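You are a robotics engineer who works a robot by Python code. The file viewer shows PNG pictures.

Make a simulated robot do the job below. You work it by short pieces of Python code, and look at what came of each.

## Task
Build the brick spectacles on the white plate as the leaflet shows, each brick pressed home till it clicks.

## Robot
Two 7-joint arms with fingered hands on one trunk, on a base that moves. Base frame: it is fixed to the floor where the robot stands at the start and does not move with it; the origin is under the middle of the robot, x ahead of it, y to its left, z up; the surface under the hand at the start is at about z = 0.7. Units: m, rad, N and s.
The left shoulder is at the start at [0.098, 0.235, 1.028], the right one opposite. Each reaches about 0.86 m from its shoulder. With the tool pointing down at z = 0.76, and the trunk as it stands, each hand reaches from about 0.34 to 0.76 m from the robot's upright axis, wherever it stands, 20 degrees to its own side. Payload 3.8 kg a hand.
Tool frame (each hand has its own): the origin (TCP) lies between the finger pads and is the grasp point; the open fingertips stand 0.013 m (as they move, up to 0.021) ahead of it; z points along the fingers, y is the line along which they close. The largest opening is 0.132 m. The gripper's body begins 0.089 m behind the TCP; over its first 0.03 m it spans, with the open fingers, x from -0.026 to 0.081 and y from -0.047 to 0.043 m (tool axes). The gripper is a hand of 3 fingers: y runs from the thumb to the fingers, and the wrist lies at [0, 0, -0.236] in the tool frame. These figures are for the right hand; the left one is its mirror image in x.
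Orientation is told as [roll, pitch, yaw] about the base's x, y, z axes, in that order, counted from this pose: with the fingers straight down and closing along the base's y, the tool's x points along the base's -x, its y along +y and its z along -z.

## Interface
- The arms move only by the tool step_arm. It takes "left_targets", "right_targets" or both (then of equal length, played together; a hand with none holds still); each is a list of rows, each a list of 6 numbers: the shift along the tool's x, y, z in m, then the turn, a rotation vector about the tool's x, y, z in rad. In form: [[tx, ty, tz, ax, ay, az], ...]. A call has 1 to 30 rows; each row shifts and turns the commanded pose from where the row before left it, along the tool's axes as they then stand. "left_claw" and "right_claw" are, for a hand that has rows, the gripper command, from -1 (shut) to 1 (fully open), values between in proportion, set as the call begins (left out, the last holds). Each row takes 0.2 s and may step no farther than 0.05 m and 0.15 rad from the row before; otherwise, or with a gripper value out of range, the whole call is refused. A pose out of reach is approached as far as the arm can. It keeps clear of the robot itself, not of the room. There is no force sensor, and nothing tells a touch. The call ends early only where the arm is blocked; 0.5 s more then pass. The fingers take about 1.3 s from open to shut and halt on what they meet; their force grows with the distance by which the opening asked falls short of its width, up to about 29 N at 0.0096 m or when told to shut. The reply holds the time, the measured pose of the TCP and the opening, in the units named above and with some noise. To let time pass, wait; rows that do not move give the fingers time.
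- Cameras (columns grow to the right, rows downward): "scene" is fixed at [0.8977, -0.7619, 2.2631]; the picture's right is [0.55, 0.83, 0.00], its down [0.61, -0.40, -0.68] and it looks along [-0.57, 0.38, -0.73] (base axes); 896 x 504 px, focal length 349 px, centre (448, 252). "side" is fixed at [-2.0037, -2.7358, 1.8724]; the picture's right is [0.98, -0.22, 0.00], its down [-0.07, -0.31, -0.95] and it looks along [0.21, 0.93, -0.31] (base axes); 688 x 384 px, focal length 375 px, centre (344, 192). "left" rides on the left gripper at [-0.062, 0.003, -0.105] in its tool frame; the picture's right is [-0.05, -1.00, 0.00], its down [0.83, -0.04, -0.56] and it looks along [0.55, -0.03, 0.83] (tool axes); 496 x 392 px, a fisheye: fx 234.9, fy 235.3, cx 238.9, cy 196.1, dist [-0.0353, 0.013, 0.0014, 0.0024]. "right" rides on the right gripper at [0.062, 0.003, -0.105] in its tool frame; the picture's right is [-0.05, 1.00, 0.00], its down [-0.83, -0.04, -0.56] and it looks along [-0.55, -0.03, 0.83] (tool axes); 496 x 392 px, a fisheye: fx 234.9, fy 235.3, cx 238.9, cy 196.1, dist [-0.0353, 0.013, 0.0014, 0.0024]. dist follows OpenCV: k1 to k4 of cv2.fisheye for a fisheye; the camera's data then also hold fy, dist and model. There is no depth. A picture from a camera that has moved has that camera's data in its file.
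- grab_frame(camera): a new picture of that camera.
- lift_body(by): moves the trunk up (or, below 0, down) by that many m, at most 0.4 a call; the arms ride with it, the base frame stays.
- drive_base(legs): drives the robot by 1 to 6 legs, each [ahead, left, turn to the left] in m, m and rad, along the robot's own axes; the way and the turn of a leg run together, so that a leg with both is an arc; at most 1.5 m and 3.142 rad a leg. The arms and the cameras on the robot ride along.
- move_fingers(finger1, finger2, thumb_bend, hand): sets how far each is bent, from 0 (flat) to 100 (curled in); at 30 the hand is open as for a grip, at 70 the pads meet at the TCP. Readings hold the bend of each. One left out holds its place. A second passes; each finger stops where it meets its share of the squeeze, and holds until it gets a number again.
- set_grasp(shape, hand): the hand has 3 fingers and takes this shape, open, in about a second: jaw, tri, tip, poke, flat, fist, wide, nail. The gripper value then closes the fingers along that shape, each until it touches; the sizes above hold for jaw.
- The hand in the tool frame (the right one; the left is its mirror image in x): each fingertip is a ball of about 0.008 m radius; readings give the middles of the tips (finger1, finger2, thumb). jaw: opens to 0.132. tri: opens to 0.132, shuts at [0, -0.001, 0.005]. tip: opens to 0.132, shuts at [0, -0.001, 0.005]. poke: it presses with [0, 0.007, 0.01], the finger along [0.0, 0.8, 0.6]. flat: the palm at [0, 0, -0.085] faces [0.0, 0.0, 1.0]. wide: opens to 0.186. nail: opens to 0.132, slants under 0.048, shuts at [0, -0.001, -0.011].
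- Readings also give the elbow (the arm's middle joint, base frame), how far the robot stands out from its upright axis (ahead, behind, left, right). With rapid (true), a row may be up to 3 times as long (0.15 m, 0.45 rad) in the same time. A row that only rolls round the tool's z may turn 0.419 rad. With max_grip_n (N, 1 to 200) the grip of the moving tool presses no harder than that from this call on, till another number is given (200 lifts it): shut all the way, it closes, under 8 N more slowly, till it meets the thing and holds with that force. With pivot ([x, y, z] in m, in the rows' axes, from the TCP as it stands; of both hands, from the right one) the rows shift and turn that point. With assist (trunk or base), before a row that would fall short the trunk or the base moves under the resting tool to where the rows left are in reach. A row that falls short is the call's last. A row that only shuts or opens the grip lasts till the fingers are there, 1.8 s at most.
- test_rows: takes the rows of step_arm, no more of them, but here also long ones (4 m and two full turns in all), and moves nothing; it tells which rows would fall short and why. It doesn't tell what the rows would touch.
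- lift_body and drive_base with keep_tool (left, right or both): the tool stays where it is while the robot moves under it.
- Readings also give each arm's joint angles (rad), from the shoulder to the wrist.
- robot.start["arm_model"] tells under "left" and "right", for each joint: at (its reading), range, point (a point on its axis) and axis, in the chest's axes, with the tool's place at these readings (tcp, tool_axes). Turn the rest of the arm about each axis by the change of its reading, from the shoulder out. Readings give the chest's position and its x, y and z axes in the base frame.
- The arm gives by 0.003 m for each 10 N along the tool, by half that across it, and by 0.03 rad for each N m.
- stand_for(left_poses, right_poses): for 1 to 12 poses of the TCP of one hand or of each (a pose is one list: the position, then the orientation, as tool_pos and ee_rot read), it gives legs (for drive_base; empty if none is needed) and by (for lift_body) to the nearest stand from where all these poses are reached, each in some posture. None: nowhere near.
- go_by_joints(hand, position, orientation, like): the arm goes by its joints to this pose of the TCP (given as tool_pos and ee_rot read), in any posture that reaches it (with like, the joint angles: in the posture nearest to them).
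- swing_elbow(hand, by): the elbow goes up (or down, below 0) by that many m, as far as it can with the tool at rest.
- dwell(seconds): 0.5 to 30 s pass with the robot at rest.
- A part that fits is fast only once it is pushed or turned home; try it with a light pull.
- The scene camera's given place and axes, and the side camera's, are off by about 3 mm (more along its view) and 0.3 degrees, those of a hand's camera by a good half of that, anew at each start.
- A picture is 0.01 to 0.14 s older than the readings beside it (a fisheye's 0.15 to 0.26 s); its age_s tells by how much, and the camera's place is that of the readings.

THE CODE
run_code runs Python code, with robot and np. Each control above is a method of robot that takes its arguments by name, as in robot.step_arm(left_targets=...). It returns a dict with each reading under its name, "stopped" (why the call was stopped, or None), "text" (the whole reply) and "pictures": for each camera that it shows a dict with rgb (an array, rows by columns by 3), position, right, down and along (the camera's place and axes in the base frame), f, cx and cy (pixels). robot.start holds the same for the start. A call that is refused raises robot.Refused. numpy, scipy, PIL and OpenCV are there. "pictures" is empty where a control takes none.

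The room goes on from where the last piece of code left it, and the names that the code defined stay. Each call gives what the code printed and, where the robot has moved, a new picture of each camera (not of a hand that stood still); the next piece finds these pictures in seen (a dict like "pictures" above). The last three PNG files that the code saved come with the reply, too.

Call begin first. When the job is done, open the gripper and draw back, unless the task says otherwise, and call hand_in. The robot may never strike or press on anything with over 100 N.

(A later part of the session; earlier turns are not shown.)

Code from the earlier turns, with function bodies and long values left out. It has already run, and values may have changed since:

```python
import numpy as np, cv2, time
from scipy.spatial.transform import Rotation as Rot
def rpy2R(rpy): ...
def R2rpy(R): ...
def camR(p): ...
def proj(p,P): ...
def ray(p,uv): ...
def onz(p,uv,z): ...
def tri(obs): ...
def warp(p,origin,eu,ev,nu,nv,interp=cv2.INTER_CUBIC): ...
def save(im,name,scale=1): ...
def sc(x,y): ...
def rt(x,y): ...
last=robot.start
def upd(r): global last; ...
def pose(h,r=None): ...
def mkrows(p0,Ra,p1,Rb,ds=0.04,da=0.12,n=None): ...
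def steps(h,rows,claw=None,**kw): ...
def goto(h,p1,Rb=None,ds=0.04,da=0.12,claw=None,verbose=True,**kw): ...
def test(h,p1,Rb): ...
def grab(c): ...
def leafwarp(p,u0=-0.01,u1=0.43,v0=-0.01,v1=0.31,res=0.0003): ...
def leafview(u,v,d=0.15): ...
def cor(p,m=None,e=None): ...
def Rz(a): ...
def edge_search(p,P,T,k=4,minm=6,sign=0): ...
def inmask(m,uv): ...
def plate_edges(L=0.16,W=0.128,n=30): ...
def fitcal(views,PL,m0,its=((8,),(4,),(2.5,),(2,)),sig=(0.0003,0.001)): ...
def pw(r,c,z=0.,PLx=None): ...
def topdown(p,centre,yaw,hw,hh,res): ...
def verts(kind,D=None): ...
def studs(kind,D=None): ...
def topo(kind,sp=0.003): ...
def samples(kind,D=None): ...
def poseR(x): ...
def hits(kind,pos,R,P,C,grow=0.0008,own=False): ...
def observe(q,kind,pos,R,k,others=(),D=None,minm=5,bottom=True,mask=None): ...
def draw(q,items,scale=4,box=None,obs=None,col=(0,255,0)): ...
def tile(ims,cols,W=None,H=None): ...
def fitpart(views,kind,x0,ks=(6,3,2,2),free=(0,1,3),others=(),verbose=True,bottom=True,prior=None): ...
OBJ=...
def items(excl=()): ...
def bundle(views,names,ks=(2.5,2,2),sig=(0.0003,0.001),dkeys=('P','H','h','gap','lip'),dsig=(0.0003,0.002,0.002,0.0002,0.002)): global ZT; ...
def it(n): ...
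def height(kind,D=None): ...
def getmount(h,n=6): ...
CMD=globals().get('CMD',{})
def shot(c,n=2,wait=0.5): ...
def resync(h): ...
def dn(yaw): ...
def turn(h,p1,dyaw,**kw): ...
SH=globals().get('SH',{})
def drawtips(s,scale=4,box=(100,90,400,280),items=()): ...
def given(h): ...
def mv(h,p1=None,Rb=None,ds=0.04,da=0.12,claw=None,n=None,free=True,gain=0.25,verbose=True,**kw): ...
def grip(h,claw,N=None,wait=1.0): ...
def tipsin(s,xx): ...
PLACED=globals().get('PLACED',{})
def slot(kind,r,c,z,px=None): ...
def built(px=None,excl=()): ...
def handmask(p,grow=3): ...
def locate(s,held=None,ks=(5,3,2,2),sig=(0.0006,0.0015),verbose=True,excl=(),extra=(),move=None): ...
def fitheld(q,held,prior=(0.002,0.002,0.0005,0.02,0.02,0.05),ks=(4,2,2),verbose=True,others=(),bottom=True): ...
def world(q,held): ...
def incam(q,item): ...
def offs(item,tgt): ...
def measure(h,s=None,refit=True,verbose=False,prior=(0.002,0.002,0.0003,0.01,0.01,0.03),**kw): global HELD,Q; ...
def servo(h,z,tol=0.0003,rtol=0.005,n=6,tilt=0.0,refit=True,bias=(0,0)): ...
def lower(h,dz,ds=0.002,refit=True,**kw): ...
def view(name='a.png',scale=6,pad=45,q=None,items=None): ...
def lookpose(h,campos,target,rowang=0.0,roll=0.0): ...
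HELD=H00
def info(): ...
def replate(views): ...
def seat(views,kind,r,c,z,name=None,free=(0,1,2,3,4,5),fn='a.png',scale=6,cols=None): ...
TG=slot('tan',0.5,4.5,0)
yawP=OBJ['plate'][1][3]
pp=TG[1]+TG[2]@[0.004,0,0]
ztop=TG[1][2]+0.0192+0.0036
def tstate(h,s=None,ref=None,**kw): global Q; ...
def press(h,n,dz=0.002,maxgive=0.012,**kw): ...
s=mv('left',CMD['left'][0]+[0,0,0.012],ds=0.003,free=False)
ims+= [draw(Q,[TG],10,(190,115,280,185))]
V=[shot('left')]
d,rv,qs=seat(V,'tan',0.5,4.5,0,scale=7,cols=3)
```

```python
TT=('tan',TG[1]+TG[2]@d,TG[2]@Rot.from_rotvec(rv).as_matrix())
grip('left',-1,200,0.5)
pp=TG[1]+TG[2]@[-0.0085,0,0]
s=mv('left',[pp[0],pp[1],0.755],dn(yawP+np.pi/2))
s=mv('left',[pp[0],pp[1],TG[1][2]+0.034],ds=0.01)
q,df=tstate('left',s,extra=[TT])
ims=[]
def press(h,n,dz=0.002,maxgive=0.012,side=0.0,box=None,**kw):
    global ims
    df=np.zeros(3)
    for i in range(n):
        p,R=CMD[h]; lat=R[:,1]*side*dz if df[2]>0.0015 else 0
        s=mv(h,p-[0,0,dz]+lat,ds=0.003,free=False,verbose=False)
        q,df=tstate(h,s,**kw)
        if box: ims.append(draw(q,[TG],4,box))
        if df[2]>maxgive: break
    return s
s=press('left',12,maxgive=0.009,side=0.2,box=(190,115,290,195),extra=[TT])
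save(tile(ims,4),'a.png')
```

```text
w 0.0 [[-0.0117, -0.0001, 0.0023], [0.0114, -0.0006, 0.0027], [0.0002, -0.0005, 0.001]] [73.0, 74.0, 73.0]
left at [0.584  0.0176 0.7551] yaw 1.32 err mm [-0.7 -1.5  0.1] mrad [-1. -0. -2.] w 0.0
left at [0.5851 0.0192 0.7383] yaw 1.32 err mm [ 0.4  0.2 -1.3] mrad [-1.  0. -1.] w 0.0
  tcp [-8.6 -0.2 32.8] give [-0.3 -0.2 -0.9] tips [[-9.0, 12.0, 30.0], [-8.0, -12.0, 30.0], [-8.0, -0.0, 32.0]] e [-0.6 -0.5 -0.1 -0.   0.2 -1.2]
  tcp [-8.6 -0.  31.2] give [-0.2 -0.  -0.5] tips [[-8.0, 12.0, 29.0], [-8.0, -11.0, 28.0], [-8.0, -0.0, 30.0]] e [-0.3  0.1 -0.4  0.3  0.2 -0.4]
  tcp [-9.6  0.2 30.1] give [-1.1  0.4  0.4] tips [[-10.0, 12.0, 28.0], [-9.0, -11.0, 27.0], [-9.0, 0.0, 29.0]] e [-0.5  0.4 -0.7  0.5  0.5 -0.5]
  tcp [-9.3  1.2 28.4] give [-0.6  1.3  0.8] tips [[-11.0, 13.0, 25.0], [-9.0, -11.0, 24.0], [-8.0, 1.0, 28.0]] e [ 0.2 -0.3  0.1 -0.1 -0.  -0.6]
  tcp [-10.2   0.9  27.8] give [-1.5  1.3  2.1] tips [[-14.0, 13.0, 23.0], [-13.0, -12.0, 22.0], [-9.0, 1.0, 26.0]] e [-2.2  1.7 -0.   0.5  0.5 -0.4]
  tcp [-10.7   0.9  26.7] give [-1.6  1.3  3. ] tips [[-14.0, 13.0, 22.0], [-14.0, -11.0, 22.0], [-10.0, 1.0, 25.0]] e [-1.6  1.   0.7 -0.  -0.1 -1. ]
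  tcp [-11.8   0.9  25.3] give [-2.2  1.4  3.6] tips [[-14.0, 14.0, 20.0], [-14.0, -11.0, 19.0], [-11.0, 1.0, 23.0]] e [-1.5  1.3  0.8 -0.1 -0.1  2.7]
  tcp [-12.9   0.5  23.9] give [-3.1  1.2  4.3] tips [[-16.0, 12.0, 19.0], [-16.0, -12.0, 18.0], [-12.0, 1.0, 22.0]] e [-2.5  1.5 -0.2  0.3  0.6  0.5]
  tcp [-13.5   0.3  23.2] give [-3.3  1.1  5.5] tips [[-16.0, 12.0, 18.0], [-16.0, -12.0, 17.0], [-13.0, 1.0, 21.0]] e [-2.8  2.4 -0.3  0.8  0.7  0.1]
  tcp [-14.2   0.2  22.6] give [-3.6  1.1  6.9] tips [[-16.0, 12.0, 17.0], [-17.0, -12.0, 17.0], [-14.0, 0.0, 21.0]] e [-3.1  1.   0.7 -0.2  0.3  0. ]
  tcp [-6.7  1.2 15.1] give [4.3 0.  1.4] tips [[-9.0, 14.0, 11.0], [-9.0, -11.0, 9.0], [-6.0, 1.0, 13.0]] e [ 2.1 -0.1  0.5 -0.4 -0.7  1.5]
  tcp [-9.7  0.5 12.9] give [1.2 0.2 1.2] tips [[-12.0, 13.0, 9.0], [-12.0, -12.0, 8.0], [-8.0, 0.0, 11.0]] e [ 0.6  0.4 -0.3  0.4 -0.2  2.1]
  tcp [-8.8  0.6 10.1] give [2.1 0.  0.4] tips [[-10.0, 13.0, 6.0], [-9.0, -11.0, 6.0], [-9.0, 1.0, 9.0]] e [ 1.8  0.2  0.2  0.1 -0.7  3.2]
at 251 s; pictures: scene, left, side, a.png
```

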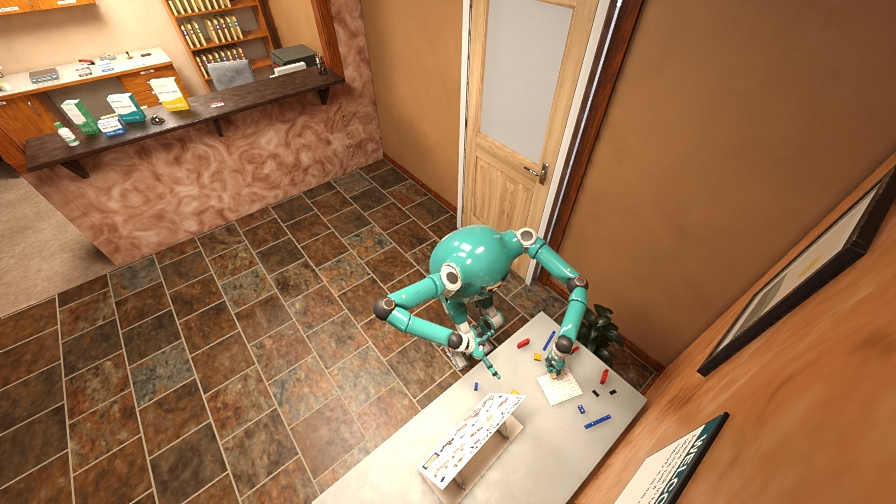

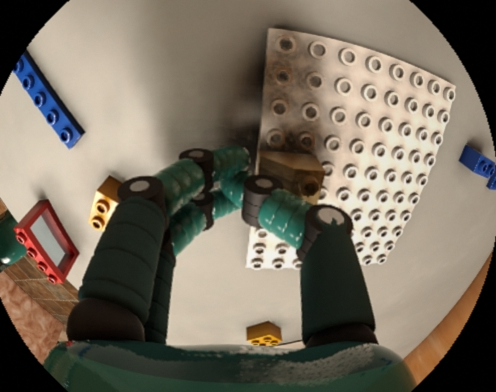

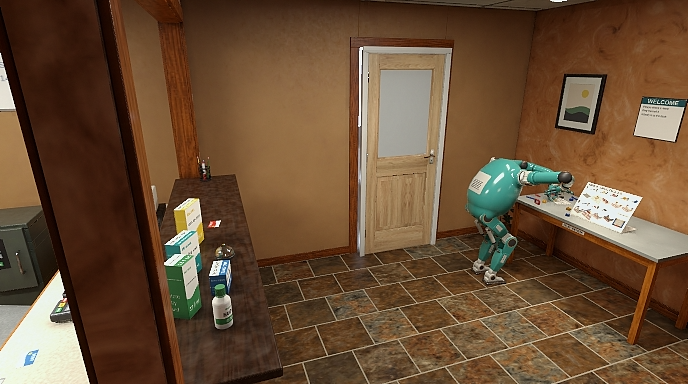

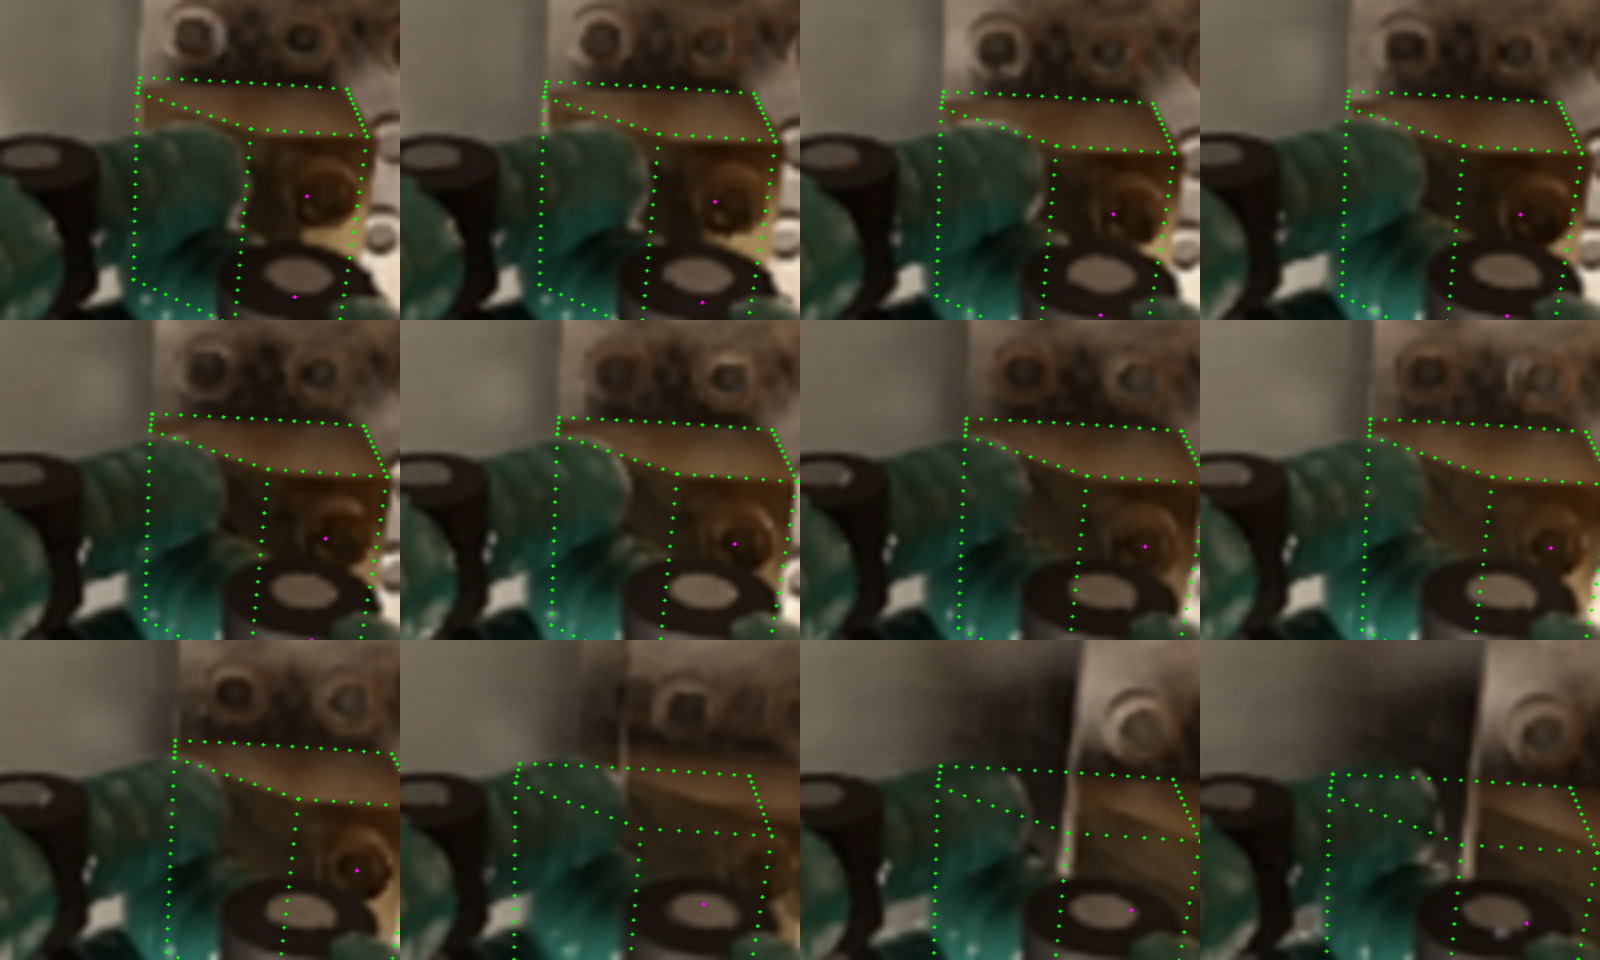

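```python
s=mv('left',CMD['left'][0]+TG[2]@[-0.002,0,0.045],ds=0.008,free=False)
grip('left',1)
V=[mv('left',[0.62,0.01,0.765],dn(yawP+np.pi/2))]
for pos,yaw in [([0.58,0.02,0.76],yawP+np.pi-0.4),([0.63,0.03,0.76],yawP+0.7),([0.63,0.02,0.76],yawP-0.6)]:
    V.append(mv('left',pos,dn(yaw)))
q=cor(V[0]); save(np.hstack([draw(q,built(),3,(120,0,450,300))]),'b.png')
```

```text
left at [0.5827 0.0198 0.7607] yaw 1.319 err mm [ 2.2 -0.4  0.5] mrad [-1.  0. -2.] w 0.0
w 0.132 [[-0.0118, 0.0736, 0.0063], [0.013, 0.0742, 0.005], [0.0002, -0.0761, 0.0042]] [30.0, 30.0, 28.0]
left at [0.6223 0.01   0.7656] yaw 1.319 err mm [ 2.3 -0.   0.6] mrad [-1.  1. -2.] w 0.132
left at [0.5812 0.0204 0.7612] yaw 2.493 err mm [1.2 0.4 1.2] mrad [ 1. -1.  0.] w 0.132
left at [0.6294 0.0286 0.7605] yaw 0.452 err mm [-0.6 -1.4  0.5] mrad [3. 1. 1.] w 0.132
left at [0.6302 0.0199 0.7612] yaw -0.851 err mm [ 0.2 -0.1  1.2] mrad [ 4. -5. -2.] w 0.132
at 270 s; pictures: scene, left, side, b.png
```

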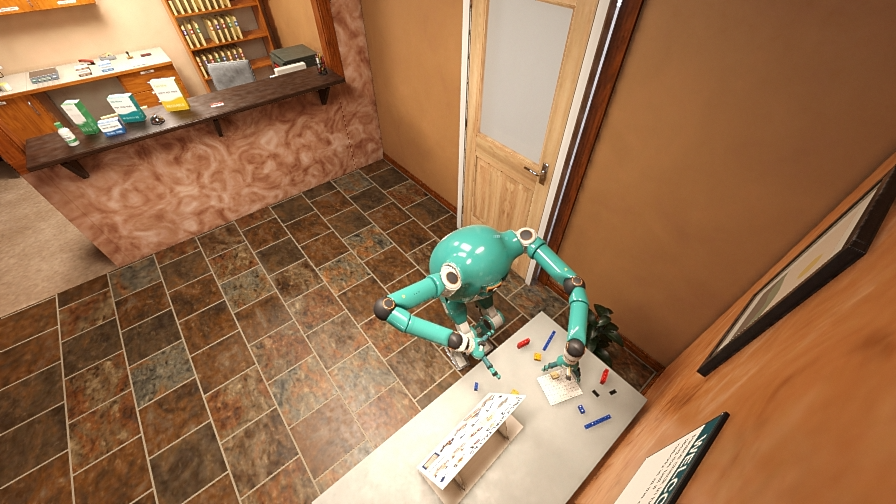

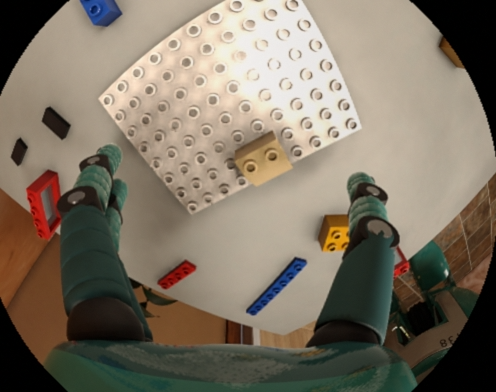

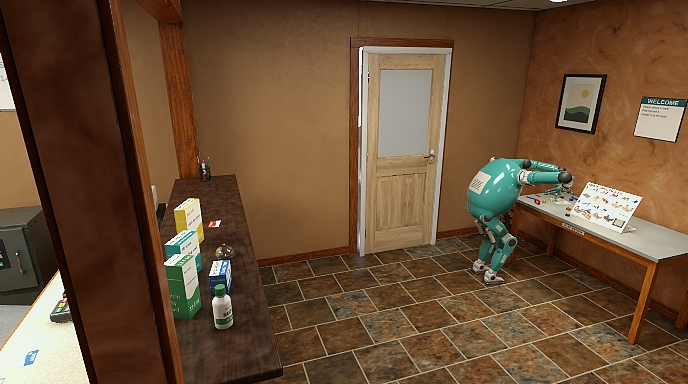

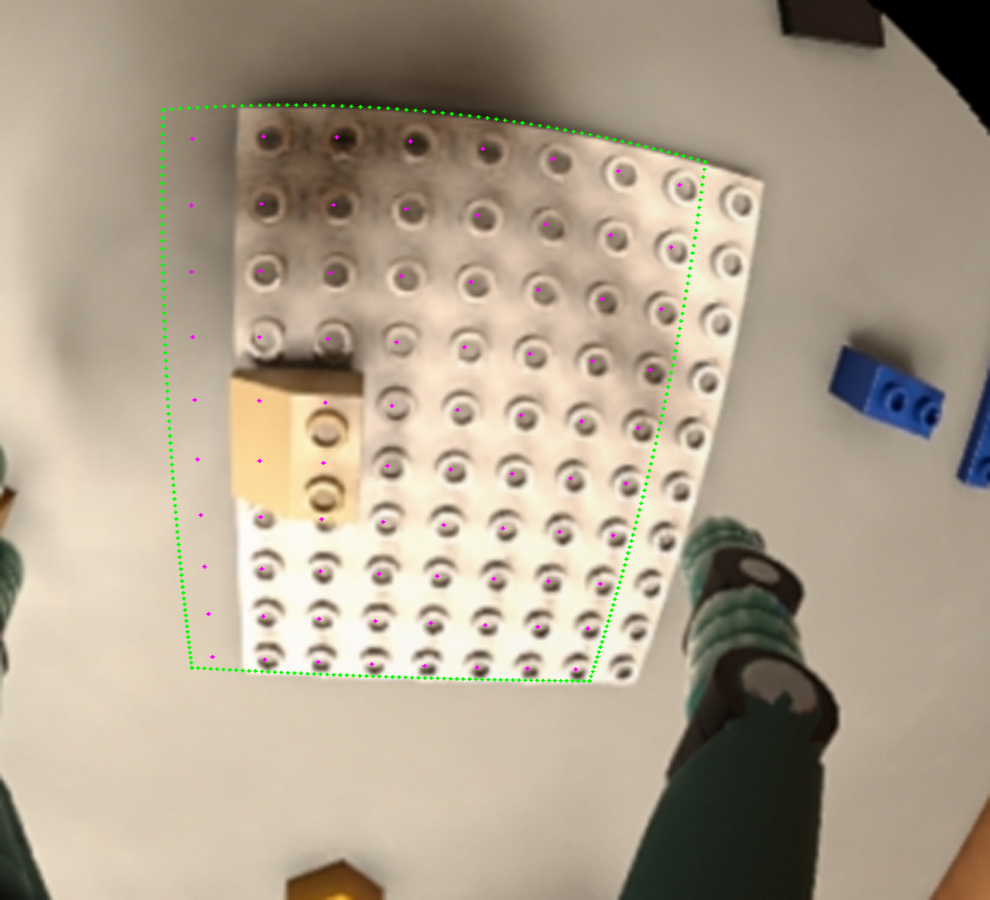

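```python
PL0=OBJ['plate'][1].copy()
OBJ['plate'][1][:3]+=poseR(PL0)@[0.0172,-0.0003,0]
replate(V); replate(V); print(OBJ['plate'][1])
d,rv,qs=seat(V,'tan',0.5,4.5,0,scale=8,cols=2)
```

```text
plate moved mm/mrad [-0.4 -0.4  0.3 -3.5] scatter [0.3 0.2 0.1 1.2]
plate moved mm/mrad [-0.  -0.   0.3 -0. ] scatter [0.3 0.2 0.1 1.2]
[ 6.55547082e-01  1.88077024e-04  6.98987837e-01 -2.52611813e-01]
tan seat off mm [ 0.12 -0.01  0.27] mrad [  6. -18.   1.]
at 270 s; pictures: a.png
```

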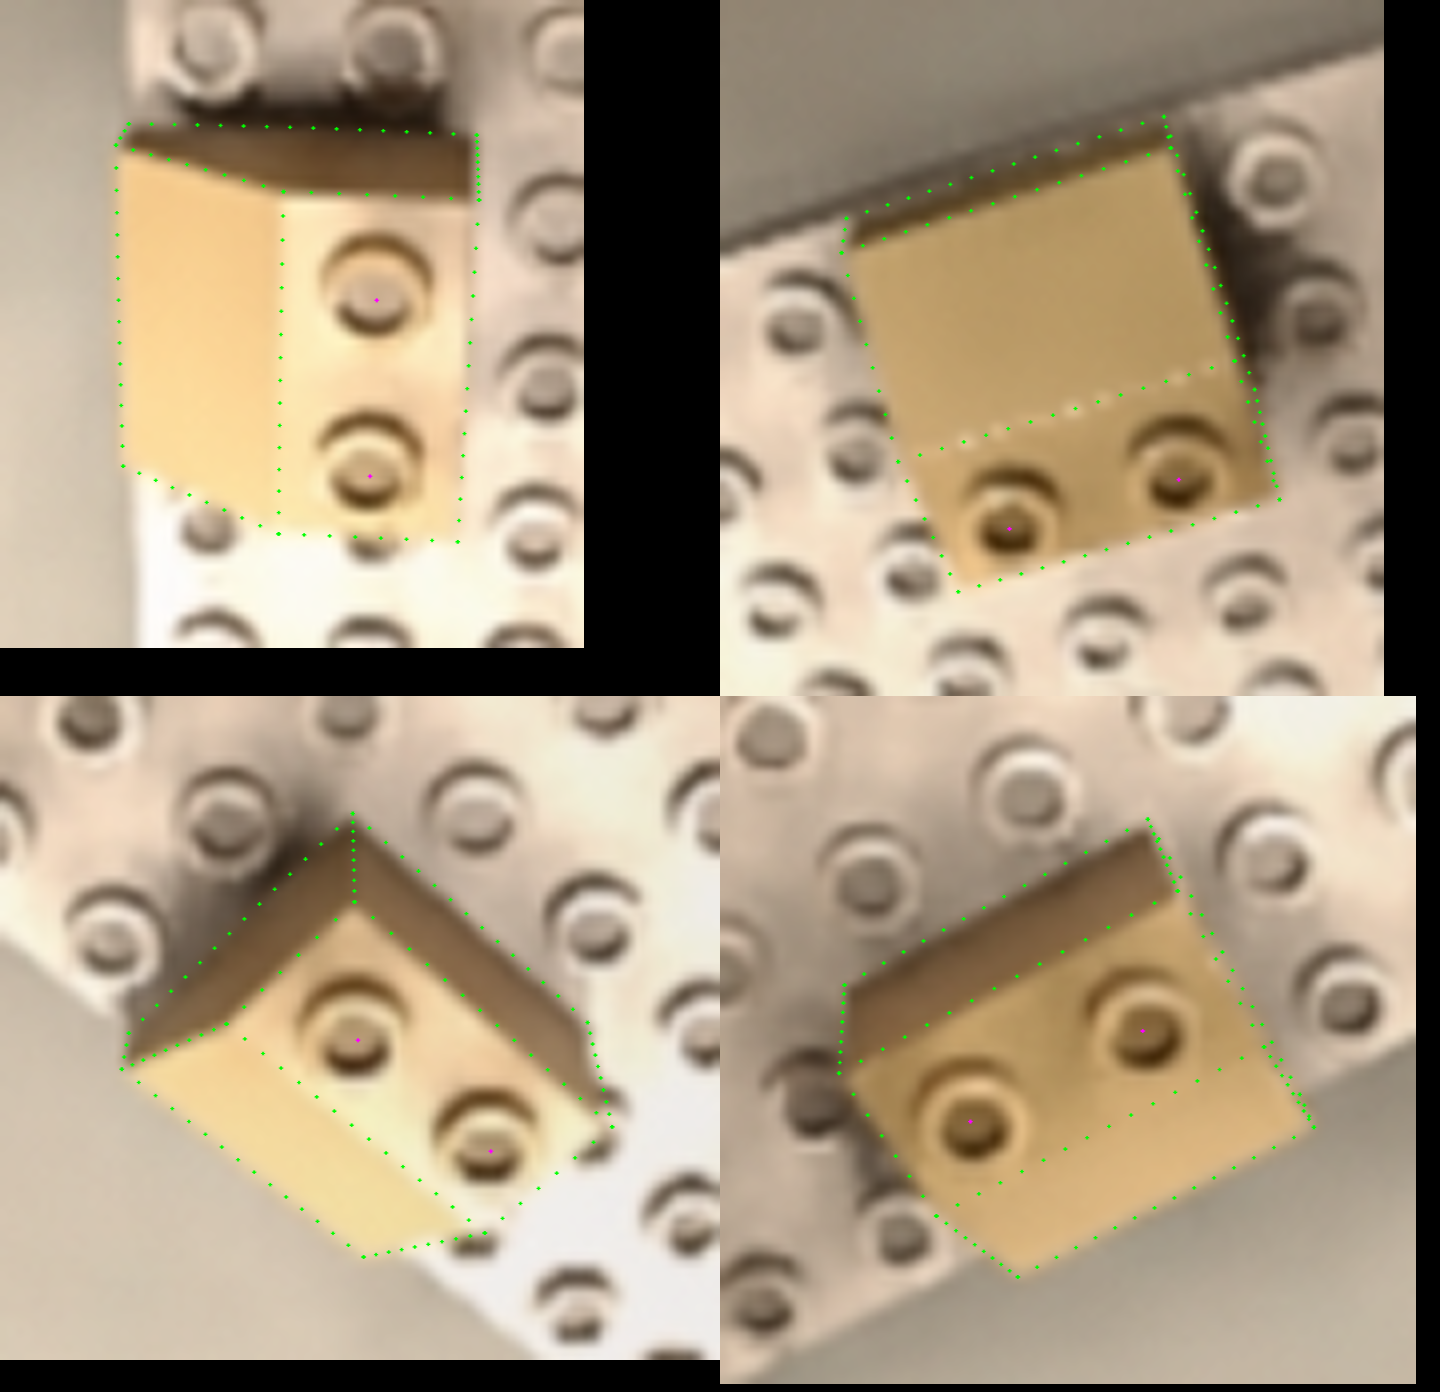

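```python
PLACED['tan']=('tan',0.5,4.5,0)
def press(h,n,dz=0.002,maxgive=0.012,side=0.0,box=None,**kw):
    global ims
    df=np.zeros(3)
    for i in range(n):
        p,R=CMD[h]; lat=R[:,1]*side*dz if df[2]>0.0015 else 0
        s=mv(h,p-[0,0,dz]+lat,ds=0.003,free=False,verbose=False)
        q,df=tstate(h,s,**kw)
        if box: ims.append(draw(q,[TG],4,box))
        if df[2]>maxgive: break
        if np.hypot(*df[:2])>0.0028 or np.hypot(*q['e'][:2])>0.0025: print('sideways, stop'); break
    return s
TG=slot('tan',0.5,4.5,0); yawP=OBJ['plate'][1][3]
grip('left',-1,200,0.5)
pp=TG[1]+TG[2]@[0.0035,0,0]
s=mv('left',[pp[0],pp[1],0.755],dn(yawP+np.pi/2))
s=mv('left',[pp[0],pp[1],TG[1][2]+0.039],ds=0.01)
q,df=tstate('left',s)
ims=[]
s=press('left',10,dz=0.003,maxgive=0.0115,box=(190,115,290,195))
s=mv('left',CMD['left'][0]+[0,0,0.04],ds=0.005,free=False)
save(tile(ims,4),'b.png')
grip('left',0.6)
V=[shot('left')]
for pos,yaw in [([0.58,0.02,0.76],yawP+np.pi-0.4),([0.63,0.03,0.76],yawP+0.7),([0.63,0.02,0.76],yawP-0.6)]:
    V.append(mv('left',pos,dn(yaw)))
replate(V); d,rv,qs=seat(V,'tan',0.5,4.5,0,name='tan',scale=6,cols=4)
```

```text
w 0.0 [[-0.0125, -0.0008, 0.0038], [0.0122, -0.0007, 0.0028], [0.0002, -0.0016, 0.0017]] [73.0, 73.0, 73.0]
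left at [0.6119 0.0109 0.7552] yaw 1.321 err mm [-0.7 -0.4  0.2] mrad [2. 3. 2.] w 0.0
left at [0.6135 0.0126 0.745 ] yaw 1.32 err mm [0.9 1.3 0.4] mrad [4. 2. 1.] w 0.0
  tcp [ 3.2  0.5 39. ] give [-0.4  0.2 -0.1] tips [[4.0, 13.0, 35.0], [4.0, -12.0, 36.0], [5.0, 0.0, 37.0]] e [-1.2 -1.1 -0.4 -0.5  0.5  0.2]
  tcp [ 3.1  0.6 36.8] give [-0.5  0.4  0.7] tips [[4.0, 12.0, 34.0], [4.0, -12.0, 34.0], [5.0, 0.0, 35.0]] e [ 0.4 -0.7 -0.6 -0.3  0.2  1.1]
  tcp [ 2.7  0.6 36. ] give [-0.9  0.5  2.9] tips [[4.0, 12.0, 33.0], [3.0, -11.0, 33.0], [4.0, 0.0, 34.0]] e [ 0.5 -0.9  0.5 -0.6 -0.8  1.3]
  tcp [ 2.9  0.3 35.8] give [-0.7  0.2  5.6] tips [[4.0, 12.0, 33.0], [3.0, -11.0, 33.0], [5.0, 0.0, 34.0]] e [ 0.5 -0.8  0.4 -0.7 -0.6  1.1]
  tcp [ 2.3  0.3 35.2] give [-1.3  0.3  8. ] tips [[4.0, 12.0, 33.0], [5.0, -12.0, 33.0], [4.0, 0.0, 33.0]] e [-0.5 -0.9  0.3 -0.5 -0.1 -0.5]
  tcp [ 2.4 -0.  34.6] give [-1.3 -0.1 10.5] tips [[4.0, 12.0, 32.0], [5.0, -13.0, 33.0], [3.0, -0.0, 35.0]] e [-2.1  0.2 -0.4  0.2  0.2  0.2]
  tcp [ 1.6 -0.2 33.6] give [-2.1 -0.  12.5] tips [[5.0, 13.0, 33.0], [5.0, -12.0, 33.0], [1.0, -0.0, 33.0]] e [-1.4 -1.1 -0.6 -0.5  0.5 -0.9]
left at [0.6121 0.0107 0.7682] yaw 1.32 err mm [-0.7 -0.9  1.5] mrad [3. 3. 1.] w 0.0
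w 0.1037 [[-0.0121, 0.0603, 0.0049], [0.011, 0.0607, 0.0043], [-0.0002, -0.0626, 0.0038]] [38.0, 38.0, 39.0]
left at [0.5806 0.0204 0.7593] yaw 2.491 err mm [ 0.6  0.4 -0.7] mrad [ 2. -2.  2.] w 0.1037
left at [0.6294 0.0293 0.7595] yaw 0.45 err mm [-0.6 -0.7 -0.5] mrad [-1.  4.  3.] w 0.1037
left at [0.6287 0.0206 0.76  ] yaw -0.854 err mm [-1.3  0.6 -0. ] mrad [ 4.  4. -2.] w 0.1037
plate moved mm/mrad [ 1.3 -0.3  0.3 -1.4] scatter [0.5 0.3 0.2 1.2]
tan seat off mm [0.14 0.13 0.2 ] mrad [12. -5.  1.]
at 306 s; pictures: scene, left, side, b.png
```

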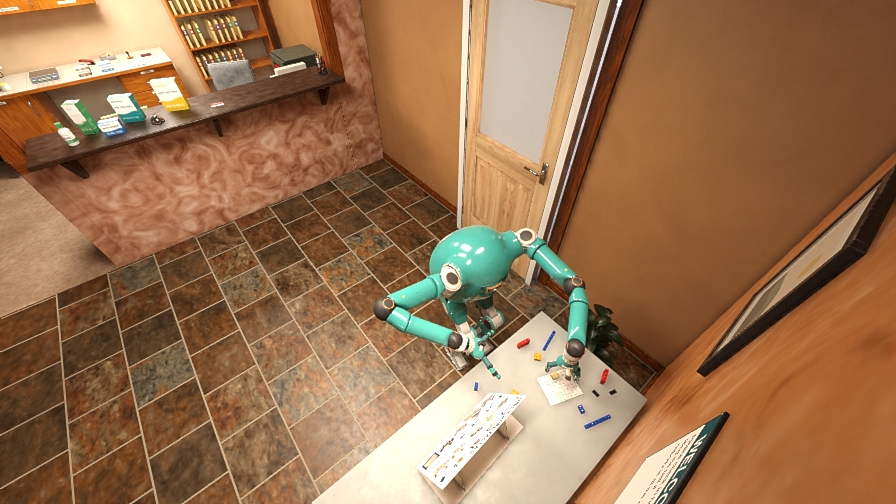

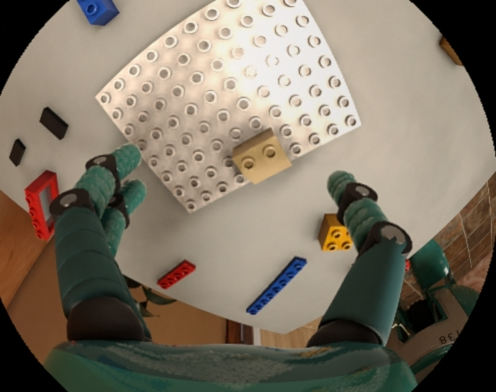

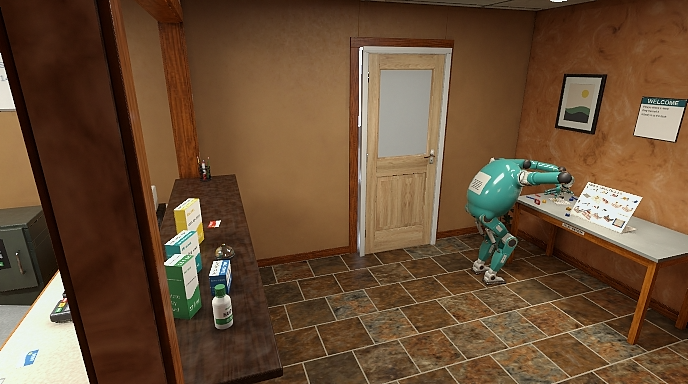

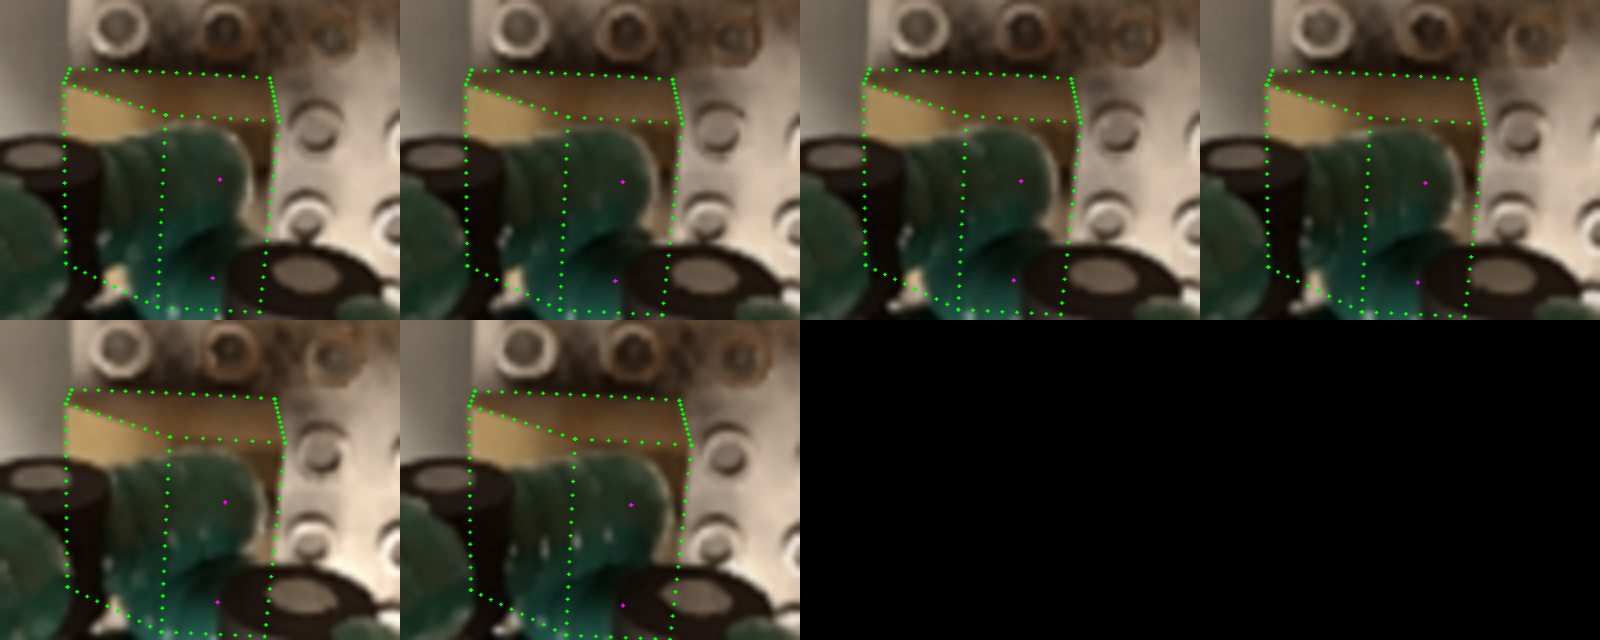

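```python
w=OBJ['w1'][1]
mv('left',[0.55,0.02,0.80],dn(-0.5))
Va=mv('left',[0.47,-0.005,0.785],dn(w[3]))
mv('left',[0.43,0.0,0.79],dn(w[3]+1.57)); Vb=SH['left']
Vc=mv('left',[0.365,0.005,0.785],dn(w[3]+np.pi))
print(last['left_joint angles'])
w=fitpart([Va,Vb,Vc],'win',w); OBJ['w1'][1]=w
ims=[]
for v in (Va,Vc):
    q=cor(v); R=poseR(w); sg=np.sign((q['position']-w[:3])@R[:,0]); res=0.00012
    for xx_ in (sg*0.008,0):
        ims.append(warp(q,w[:3]+R@[xx_,-sg*0.04,0.045],R[:,1]*sg*res,np.array([0,0,-res]),int(0.08/res),int(0.05/res)))
save(tile(ims,2),'a.png')
```

```text
left at [0.5494 0.0199 0.7997] yaw -0.499 err mm [-0.6 -0.1 -0.3] mrad [ 0. -1.  1.] w 0.1037
left at [ 0.4691 -0.005   0.7868] yaw -0.113 err mm [-0.9  0.   1.8] mrad [ 3. -5. -1.] w 0.1037
left at [ 4.30e-01 -2.00e-04  7.89e-01] yaw 1.459 err mm [-0.  -0.2 -1. ] mrad [2. 1. 0.] w 0.1037
left at [0.3645 0.0055 0.7837] yaw 3.032 err mm [-0.5  0.5 -1.3] mrad [-1. -2.  2.] w 0.1037
[2.875, 0.525, -2.262, 2.126, -1.0, 0.611, 3.018]
win [ 4.139e-01  2.000e-04  6.990e-01 -1.096e-01] n [89, 34, 89] med px 0.17
at 317 s; pictures: scene, left, side, a.png
```

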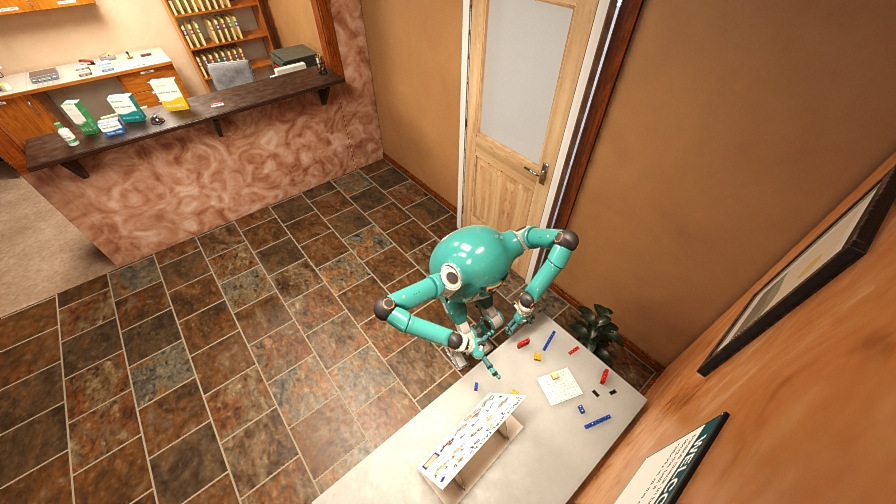

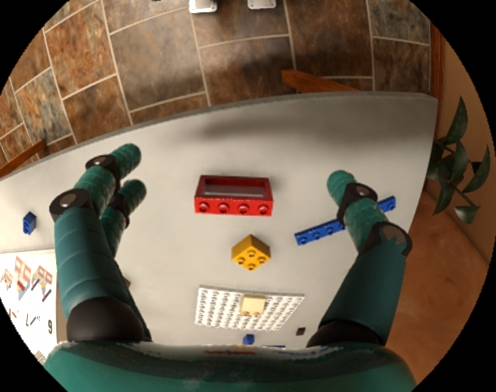

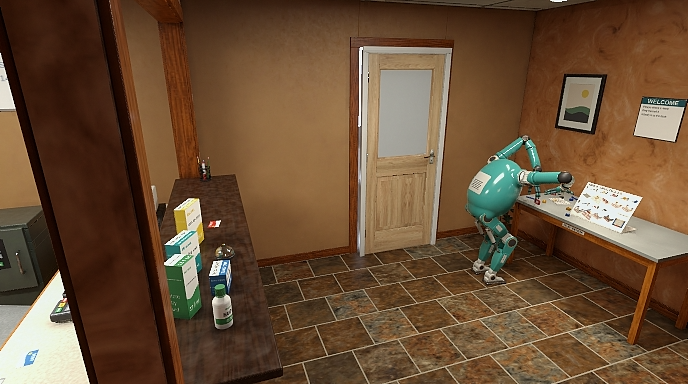

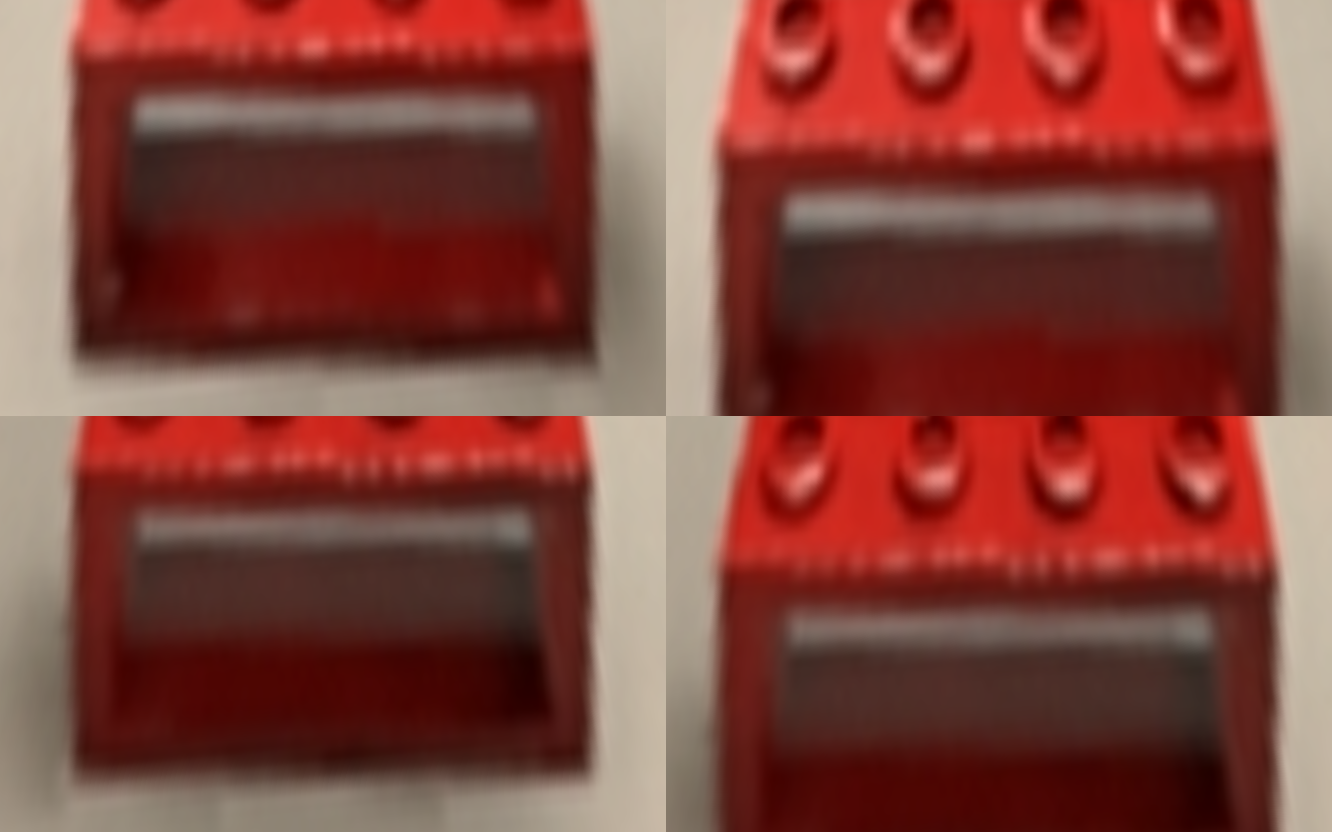

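```python
upd(robot.set_grasp(shape='jaw',hand='right'))
mv('right',[0.36,-0.36,0.90],dn(0.3))
grip('left',-0.4)
turn('left',[w[0]+0.01,w[1],0.80],-(np.pi+np.pi/2))
print(last['left_joint angles'],last['left_elbow'])
def approach(h,name,yaw,zball,off=(0,0),pre=0.02,tipz=0.005,free=(0,1,3),ds=0.008,others=()):
    kind,x=OBJ[name]; R=dn(yaw); yoff=0.0008
    def tgt(x): return x[:3]+poseR(x)@[off[0],off[1],zball+tipz]+R[:,1]*yoff
    dy=yaw-x[3]
    s1=mv(h,tgt(x)+[0,0,pre+0.012],R); s2=mv(h,tgt(x)+[0,0,pre],R,ds=0.01)
    x=fitpart([s1,s2],kind,x,others=others); R=dn(x[3]+dy)
    s=mv(h,tgt(x),R,ds=ds)
    x1=fitpart([s],kind,x,ks=(4,2,2),others=others); OBJ[name][1]=x1
    print('tips',tipsin(s,x1).tolist())
    save(drawtips(s,items=[(kind,x1[:3],poseR(x1))],scale=5,box=(120,70,380,280)),'a.png')
    return s
s=approach('left','w1',w[3]-np.pi/2,0.0384-0.002)
print(last['left_joint angles'],last['left_elbow'])
```

```text
right at [ 0.3607 -0.3615  0.8995] yaw 0.303 err mm [ 0.7 -1.5 -0.5] mrad [1. 1. 3.] w 0.131
w 0.0397 [[-0.0125, 0.0277, 0.0041], [0.0123, 0.0279, 0.0048], [0.0, -0.0289, 0.0039]] [58.0, 58.0, 58.0]
left at [0.3843 0.0027 0.7893] yaw 1.459 err mm [-0.3 -0.8 -0.5] mrad [ 1.  2. -1.] w 0.0397
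left at [0.4046 0.0019 0.7955] yaw -0.106 err mm [0.3 0.  0.6] mrad [-5. -1.  5.] w 0.0397
left at [ 4.234e-01 -2.000e-04  8.014e-01] yaw -1.682 err mm [-0.5 -0.4  1.4] mrad [ 0.  5. -1.] w 0.0397
[2.327, 0.766, -1.653, 1.934, -1.367, 1.26, -1.649] [0.4034, 0.2862, 1.1233]
left at [ 4.136e-01 -2.000e-04  7.734e-01] yaw -1.683 err mm [-1.1 -0.3  1. ] mrad [-3. -2. -2.] w 0.0397
left at [ 0.4147 -0.001   0.7614] yaw -1.683 err mm [ 0.  -1.2  1. ] mrad [-2. -0. -3.] w 0.0397
win [ 0.4133 -0.      0.699  -0.1122] n [64, 76] med px 0.18
left at [ 4.149e-01 -2.000e-04  7.415e-01] yaw -1.683 err mm [ 0.8 -0.1  1.1] mrad [-4. -1. -0.] w 0.0397
win [ 4.149e-01  2.000e-04  6.990e-01 -1.127e-01] n [77] med px 0.18
tips [[27.7, -12.9, 38.5], [27.9, 11.9, 37.7], [-28.9, -0.4, 38.6]]
[2.246, 0.716, -1.731, 1.953, -1.503, 1.166, -1.574] [0.414, 0.278, 1.0942]
at 339 s; pictures: scene, right, left, side, a.png
```

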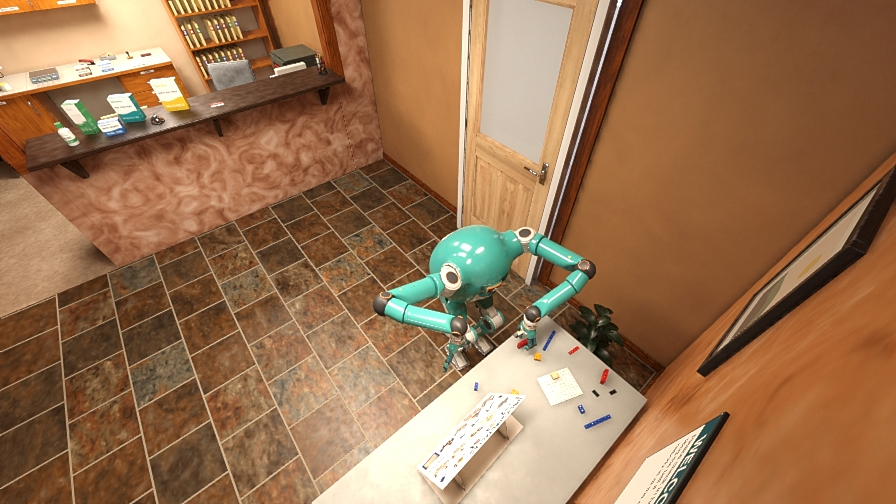

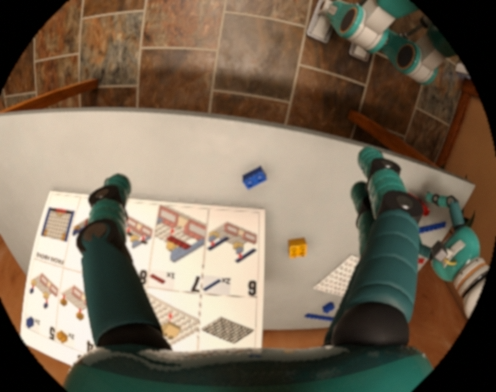

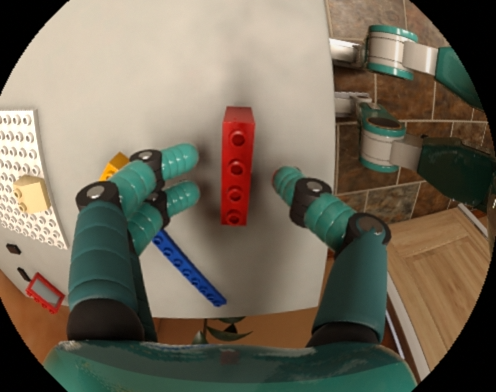

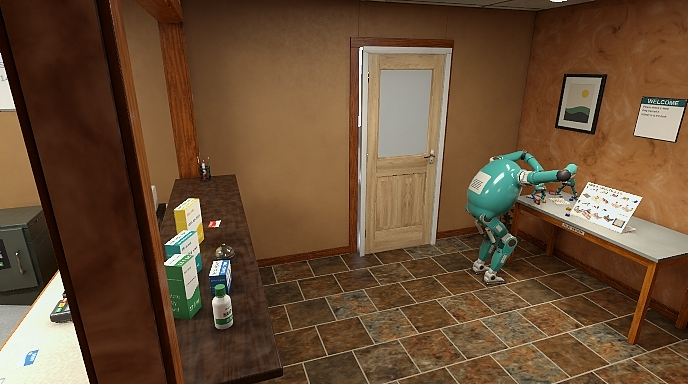

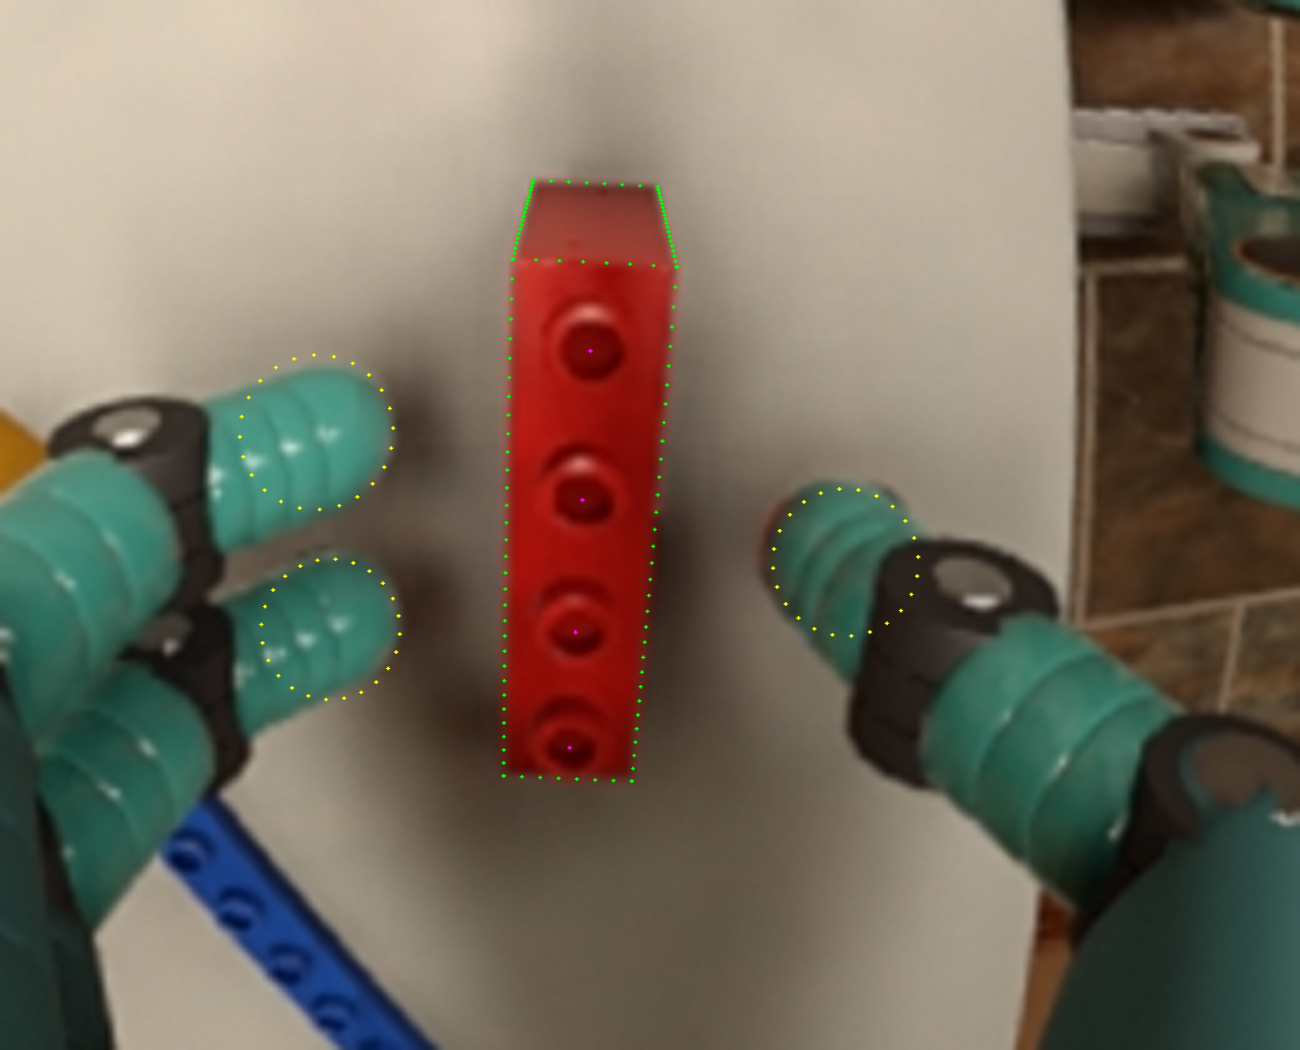

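```python
def take(h,name,N=(5,15),lift=0.03,others=(),ds=0.008):
    global HELD
    kind,x=OBJ[name]; ims=[]; box=(150,80,330,260)
    for n in N:
        grip(h,-1,n,0.7); s=shot(h); x=fitpart([s],kind,x,ks=(5,3,2,2),others=others); print('tips',tipsin(s,x).tolist())
    HELD=incam(cor(s),(kind,x[:3],poseR(x))); ims.append(draw(cor(s),[world(cor(s),HELD)],4,box))
    s=mv(h,CMD[h][0]+[0,0,lift],ds=ds,free=False); q=cor(s); ims.append(draw(q,[world(q,HELD)],4,box))
    HELD=fitheld(q,HELD,prior=(0.002,0.002,0.0004,0.05,0.05,0.05)); it_=world(q,HELD)
    print('in tool',(s['tR'].T@(it_[1]-s['tp'])*1000).round(1),'tilt',(it_[2][:2,2]*1000).round(0))
    save(np.hstack(ims),'a.png'); return s
mv('left',CMD['left'][0]-[0,0,0.0008],free=False)
s=take('left','w1')
```

```text
left at [4.138e-01 4.000e-04 7.408e-01] yaw -1.682 err mm [-0.5  0.6  0.9] mrad [-3. -1.  1.] w 0.0397
w 0.0109 [[-0.0114, 0.0148, 0.0056], [0.0125, 0.014, 0.0046], [0.0002, -0.014, 0.0045]] [66.0, 66.0, 67.0]
win [ 4.133e-01 -3.000e-04  6.990e-01 -1.107e-01] n [59] med px 0.27
tips [[15.1, -10.8, 36.3], [14.3, 13.1, 37.3], [-13.7, 0.9, 37.4]]
w 0.0109 [[-0.0125, 0.0134, 0.0049], [0.0125, 0.014, 0.0046], [0.0002, -0.014, 0.0045]] [67.0, 67.0, 67.0]
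win [ 4.133e-01 -1.000e-04  6.990e-01 -1.134e-01] n [59] med px 0.25
tips [[13.7, -12.0, 36.9], [14.3, 13.0, 37.2], [-13.7, 0.7, 37.3]]
left at [4.143e-01 5.000e-04 7.686e-01] yaw -1.684 err mm [ 0.1  0.6 -1.3] mrad [-2. -3. -1.] w 0.0109
 held change [-0.2 -0.1 -0.2  4.4 32.9  1.9] n 61 cost/n 0.046
in tool [-0.1 -1.5 41.9] tilt [30. -8.]
at 346 s; pictures: scene, left, side, a.png
```

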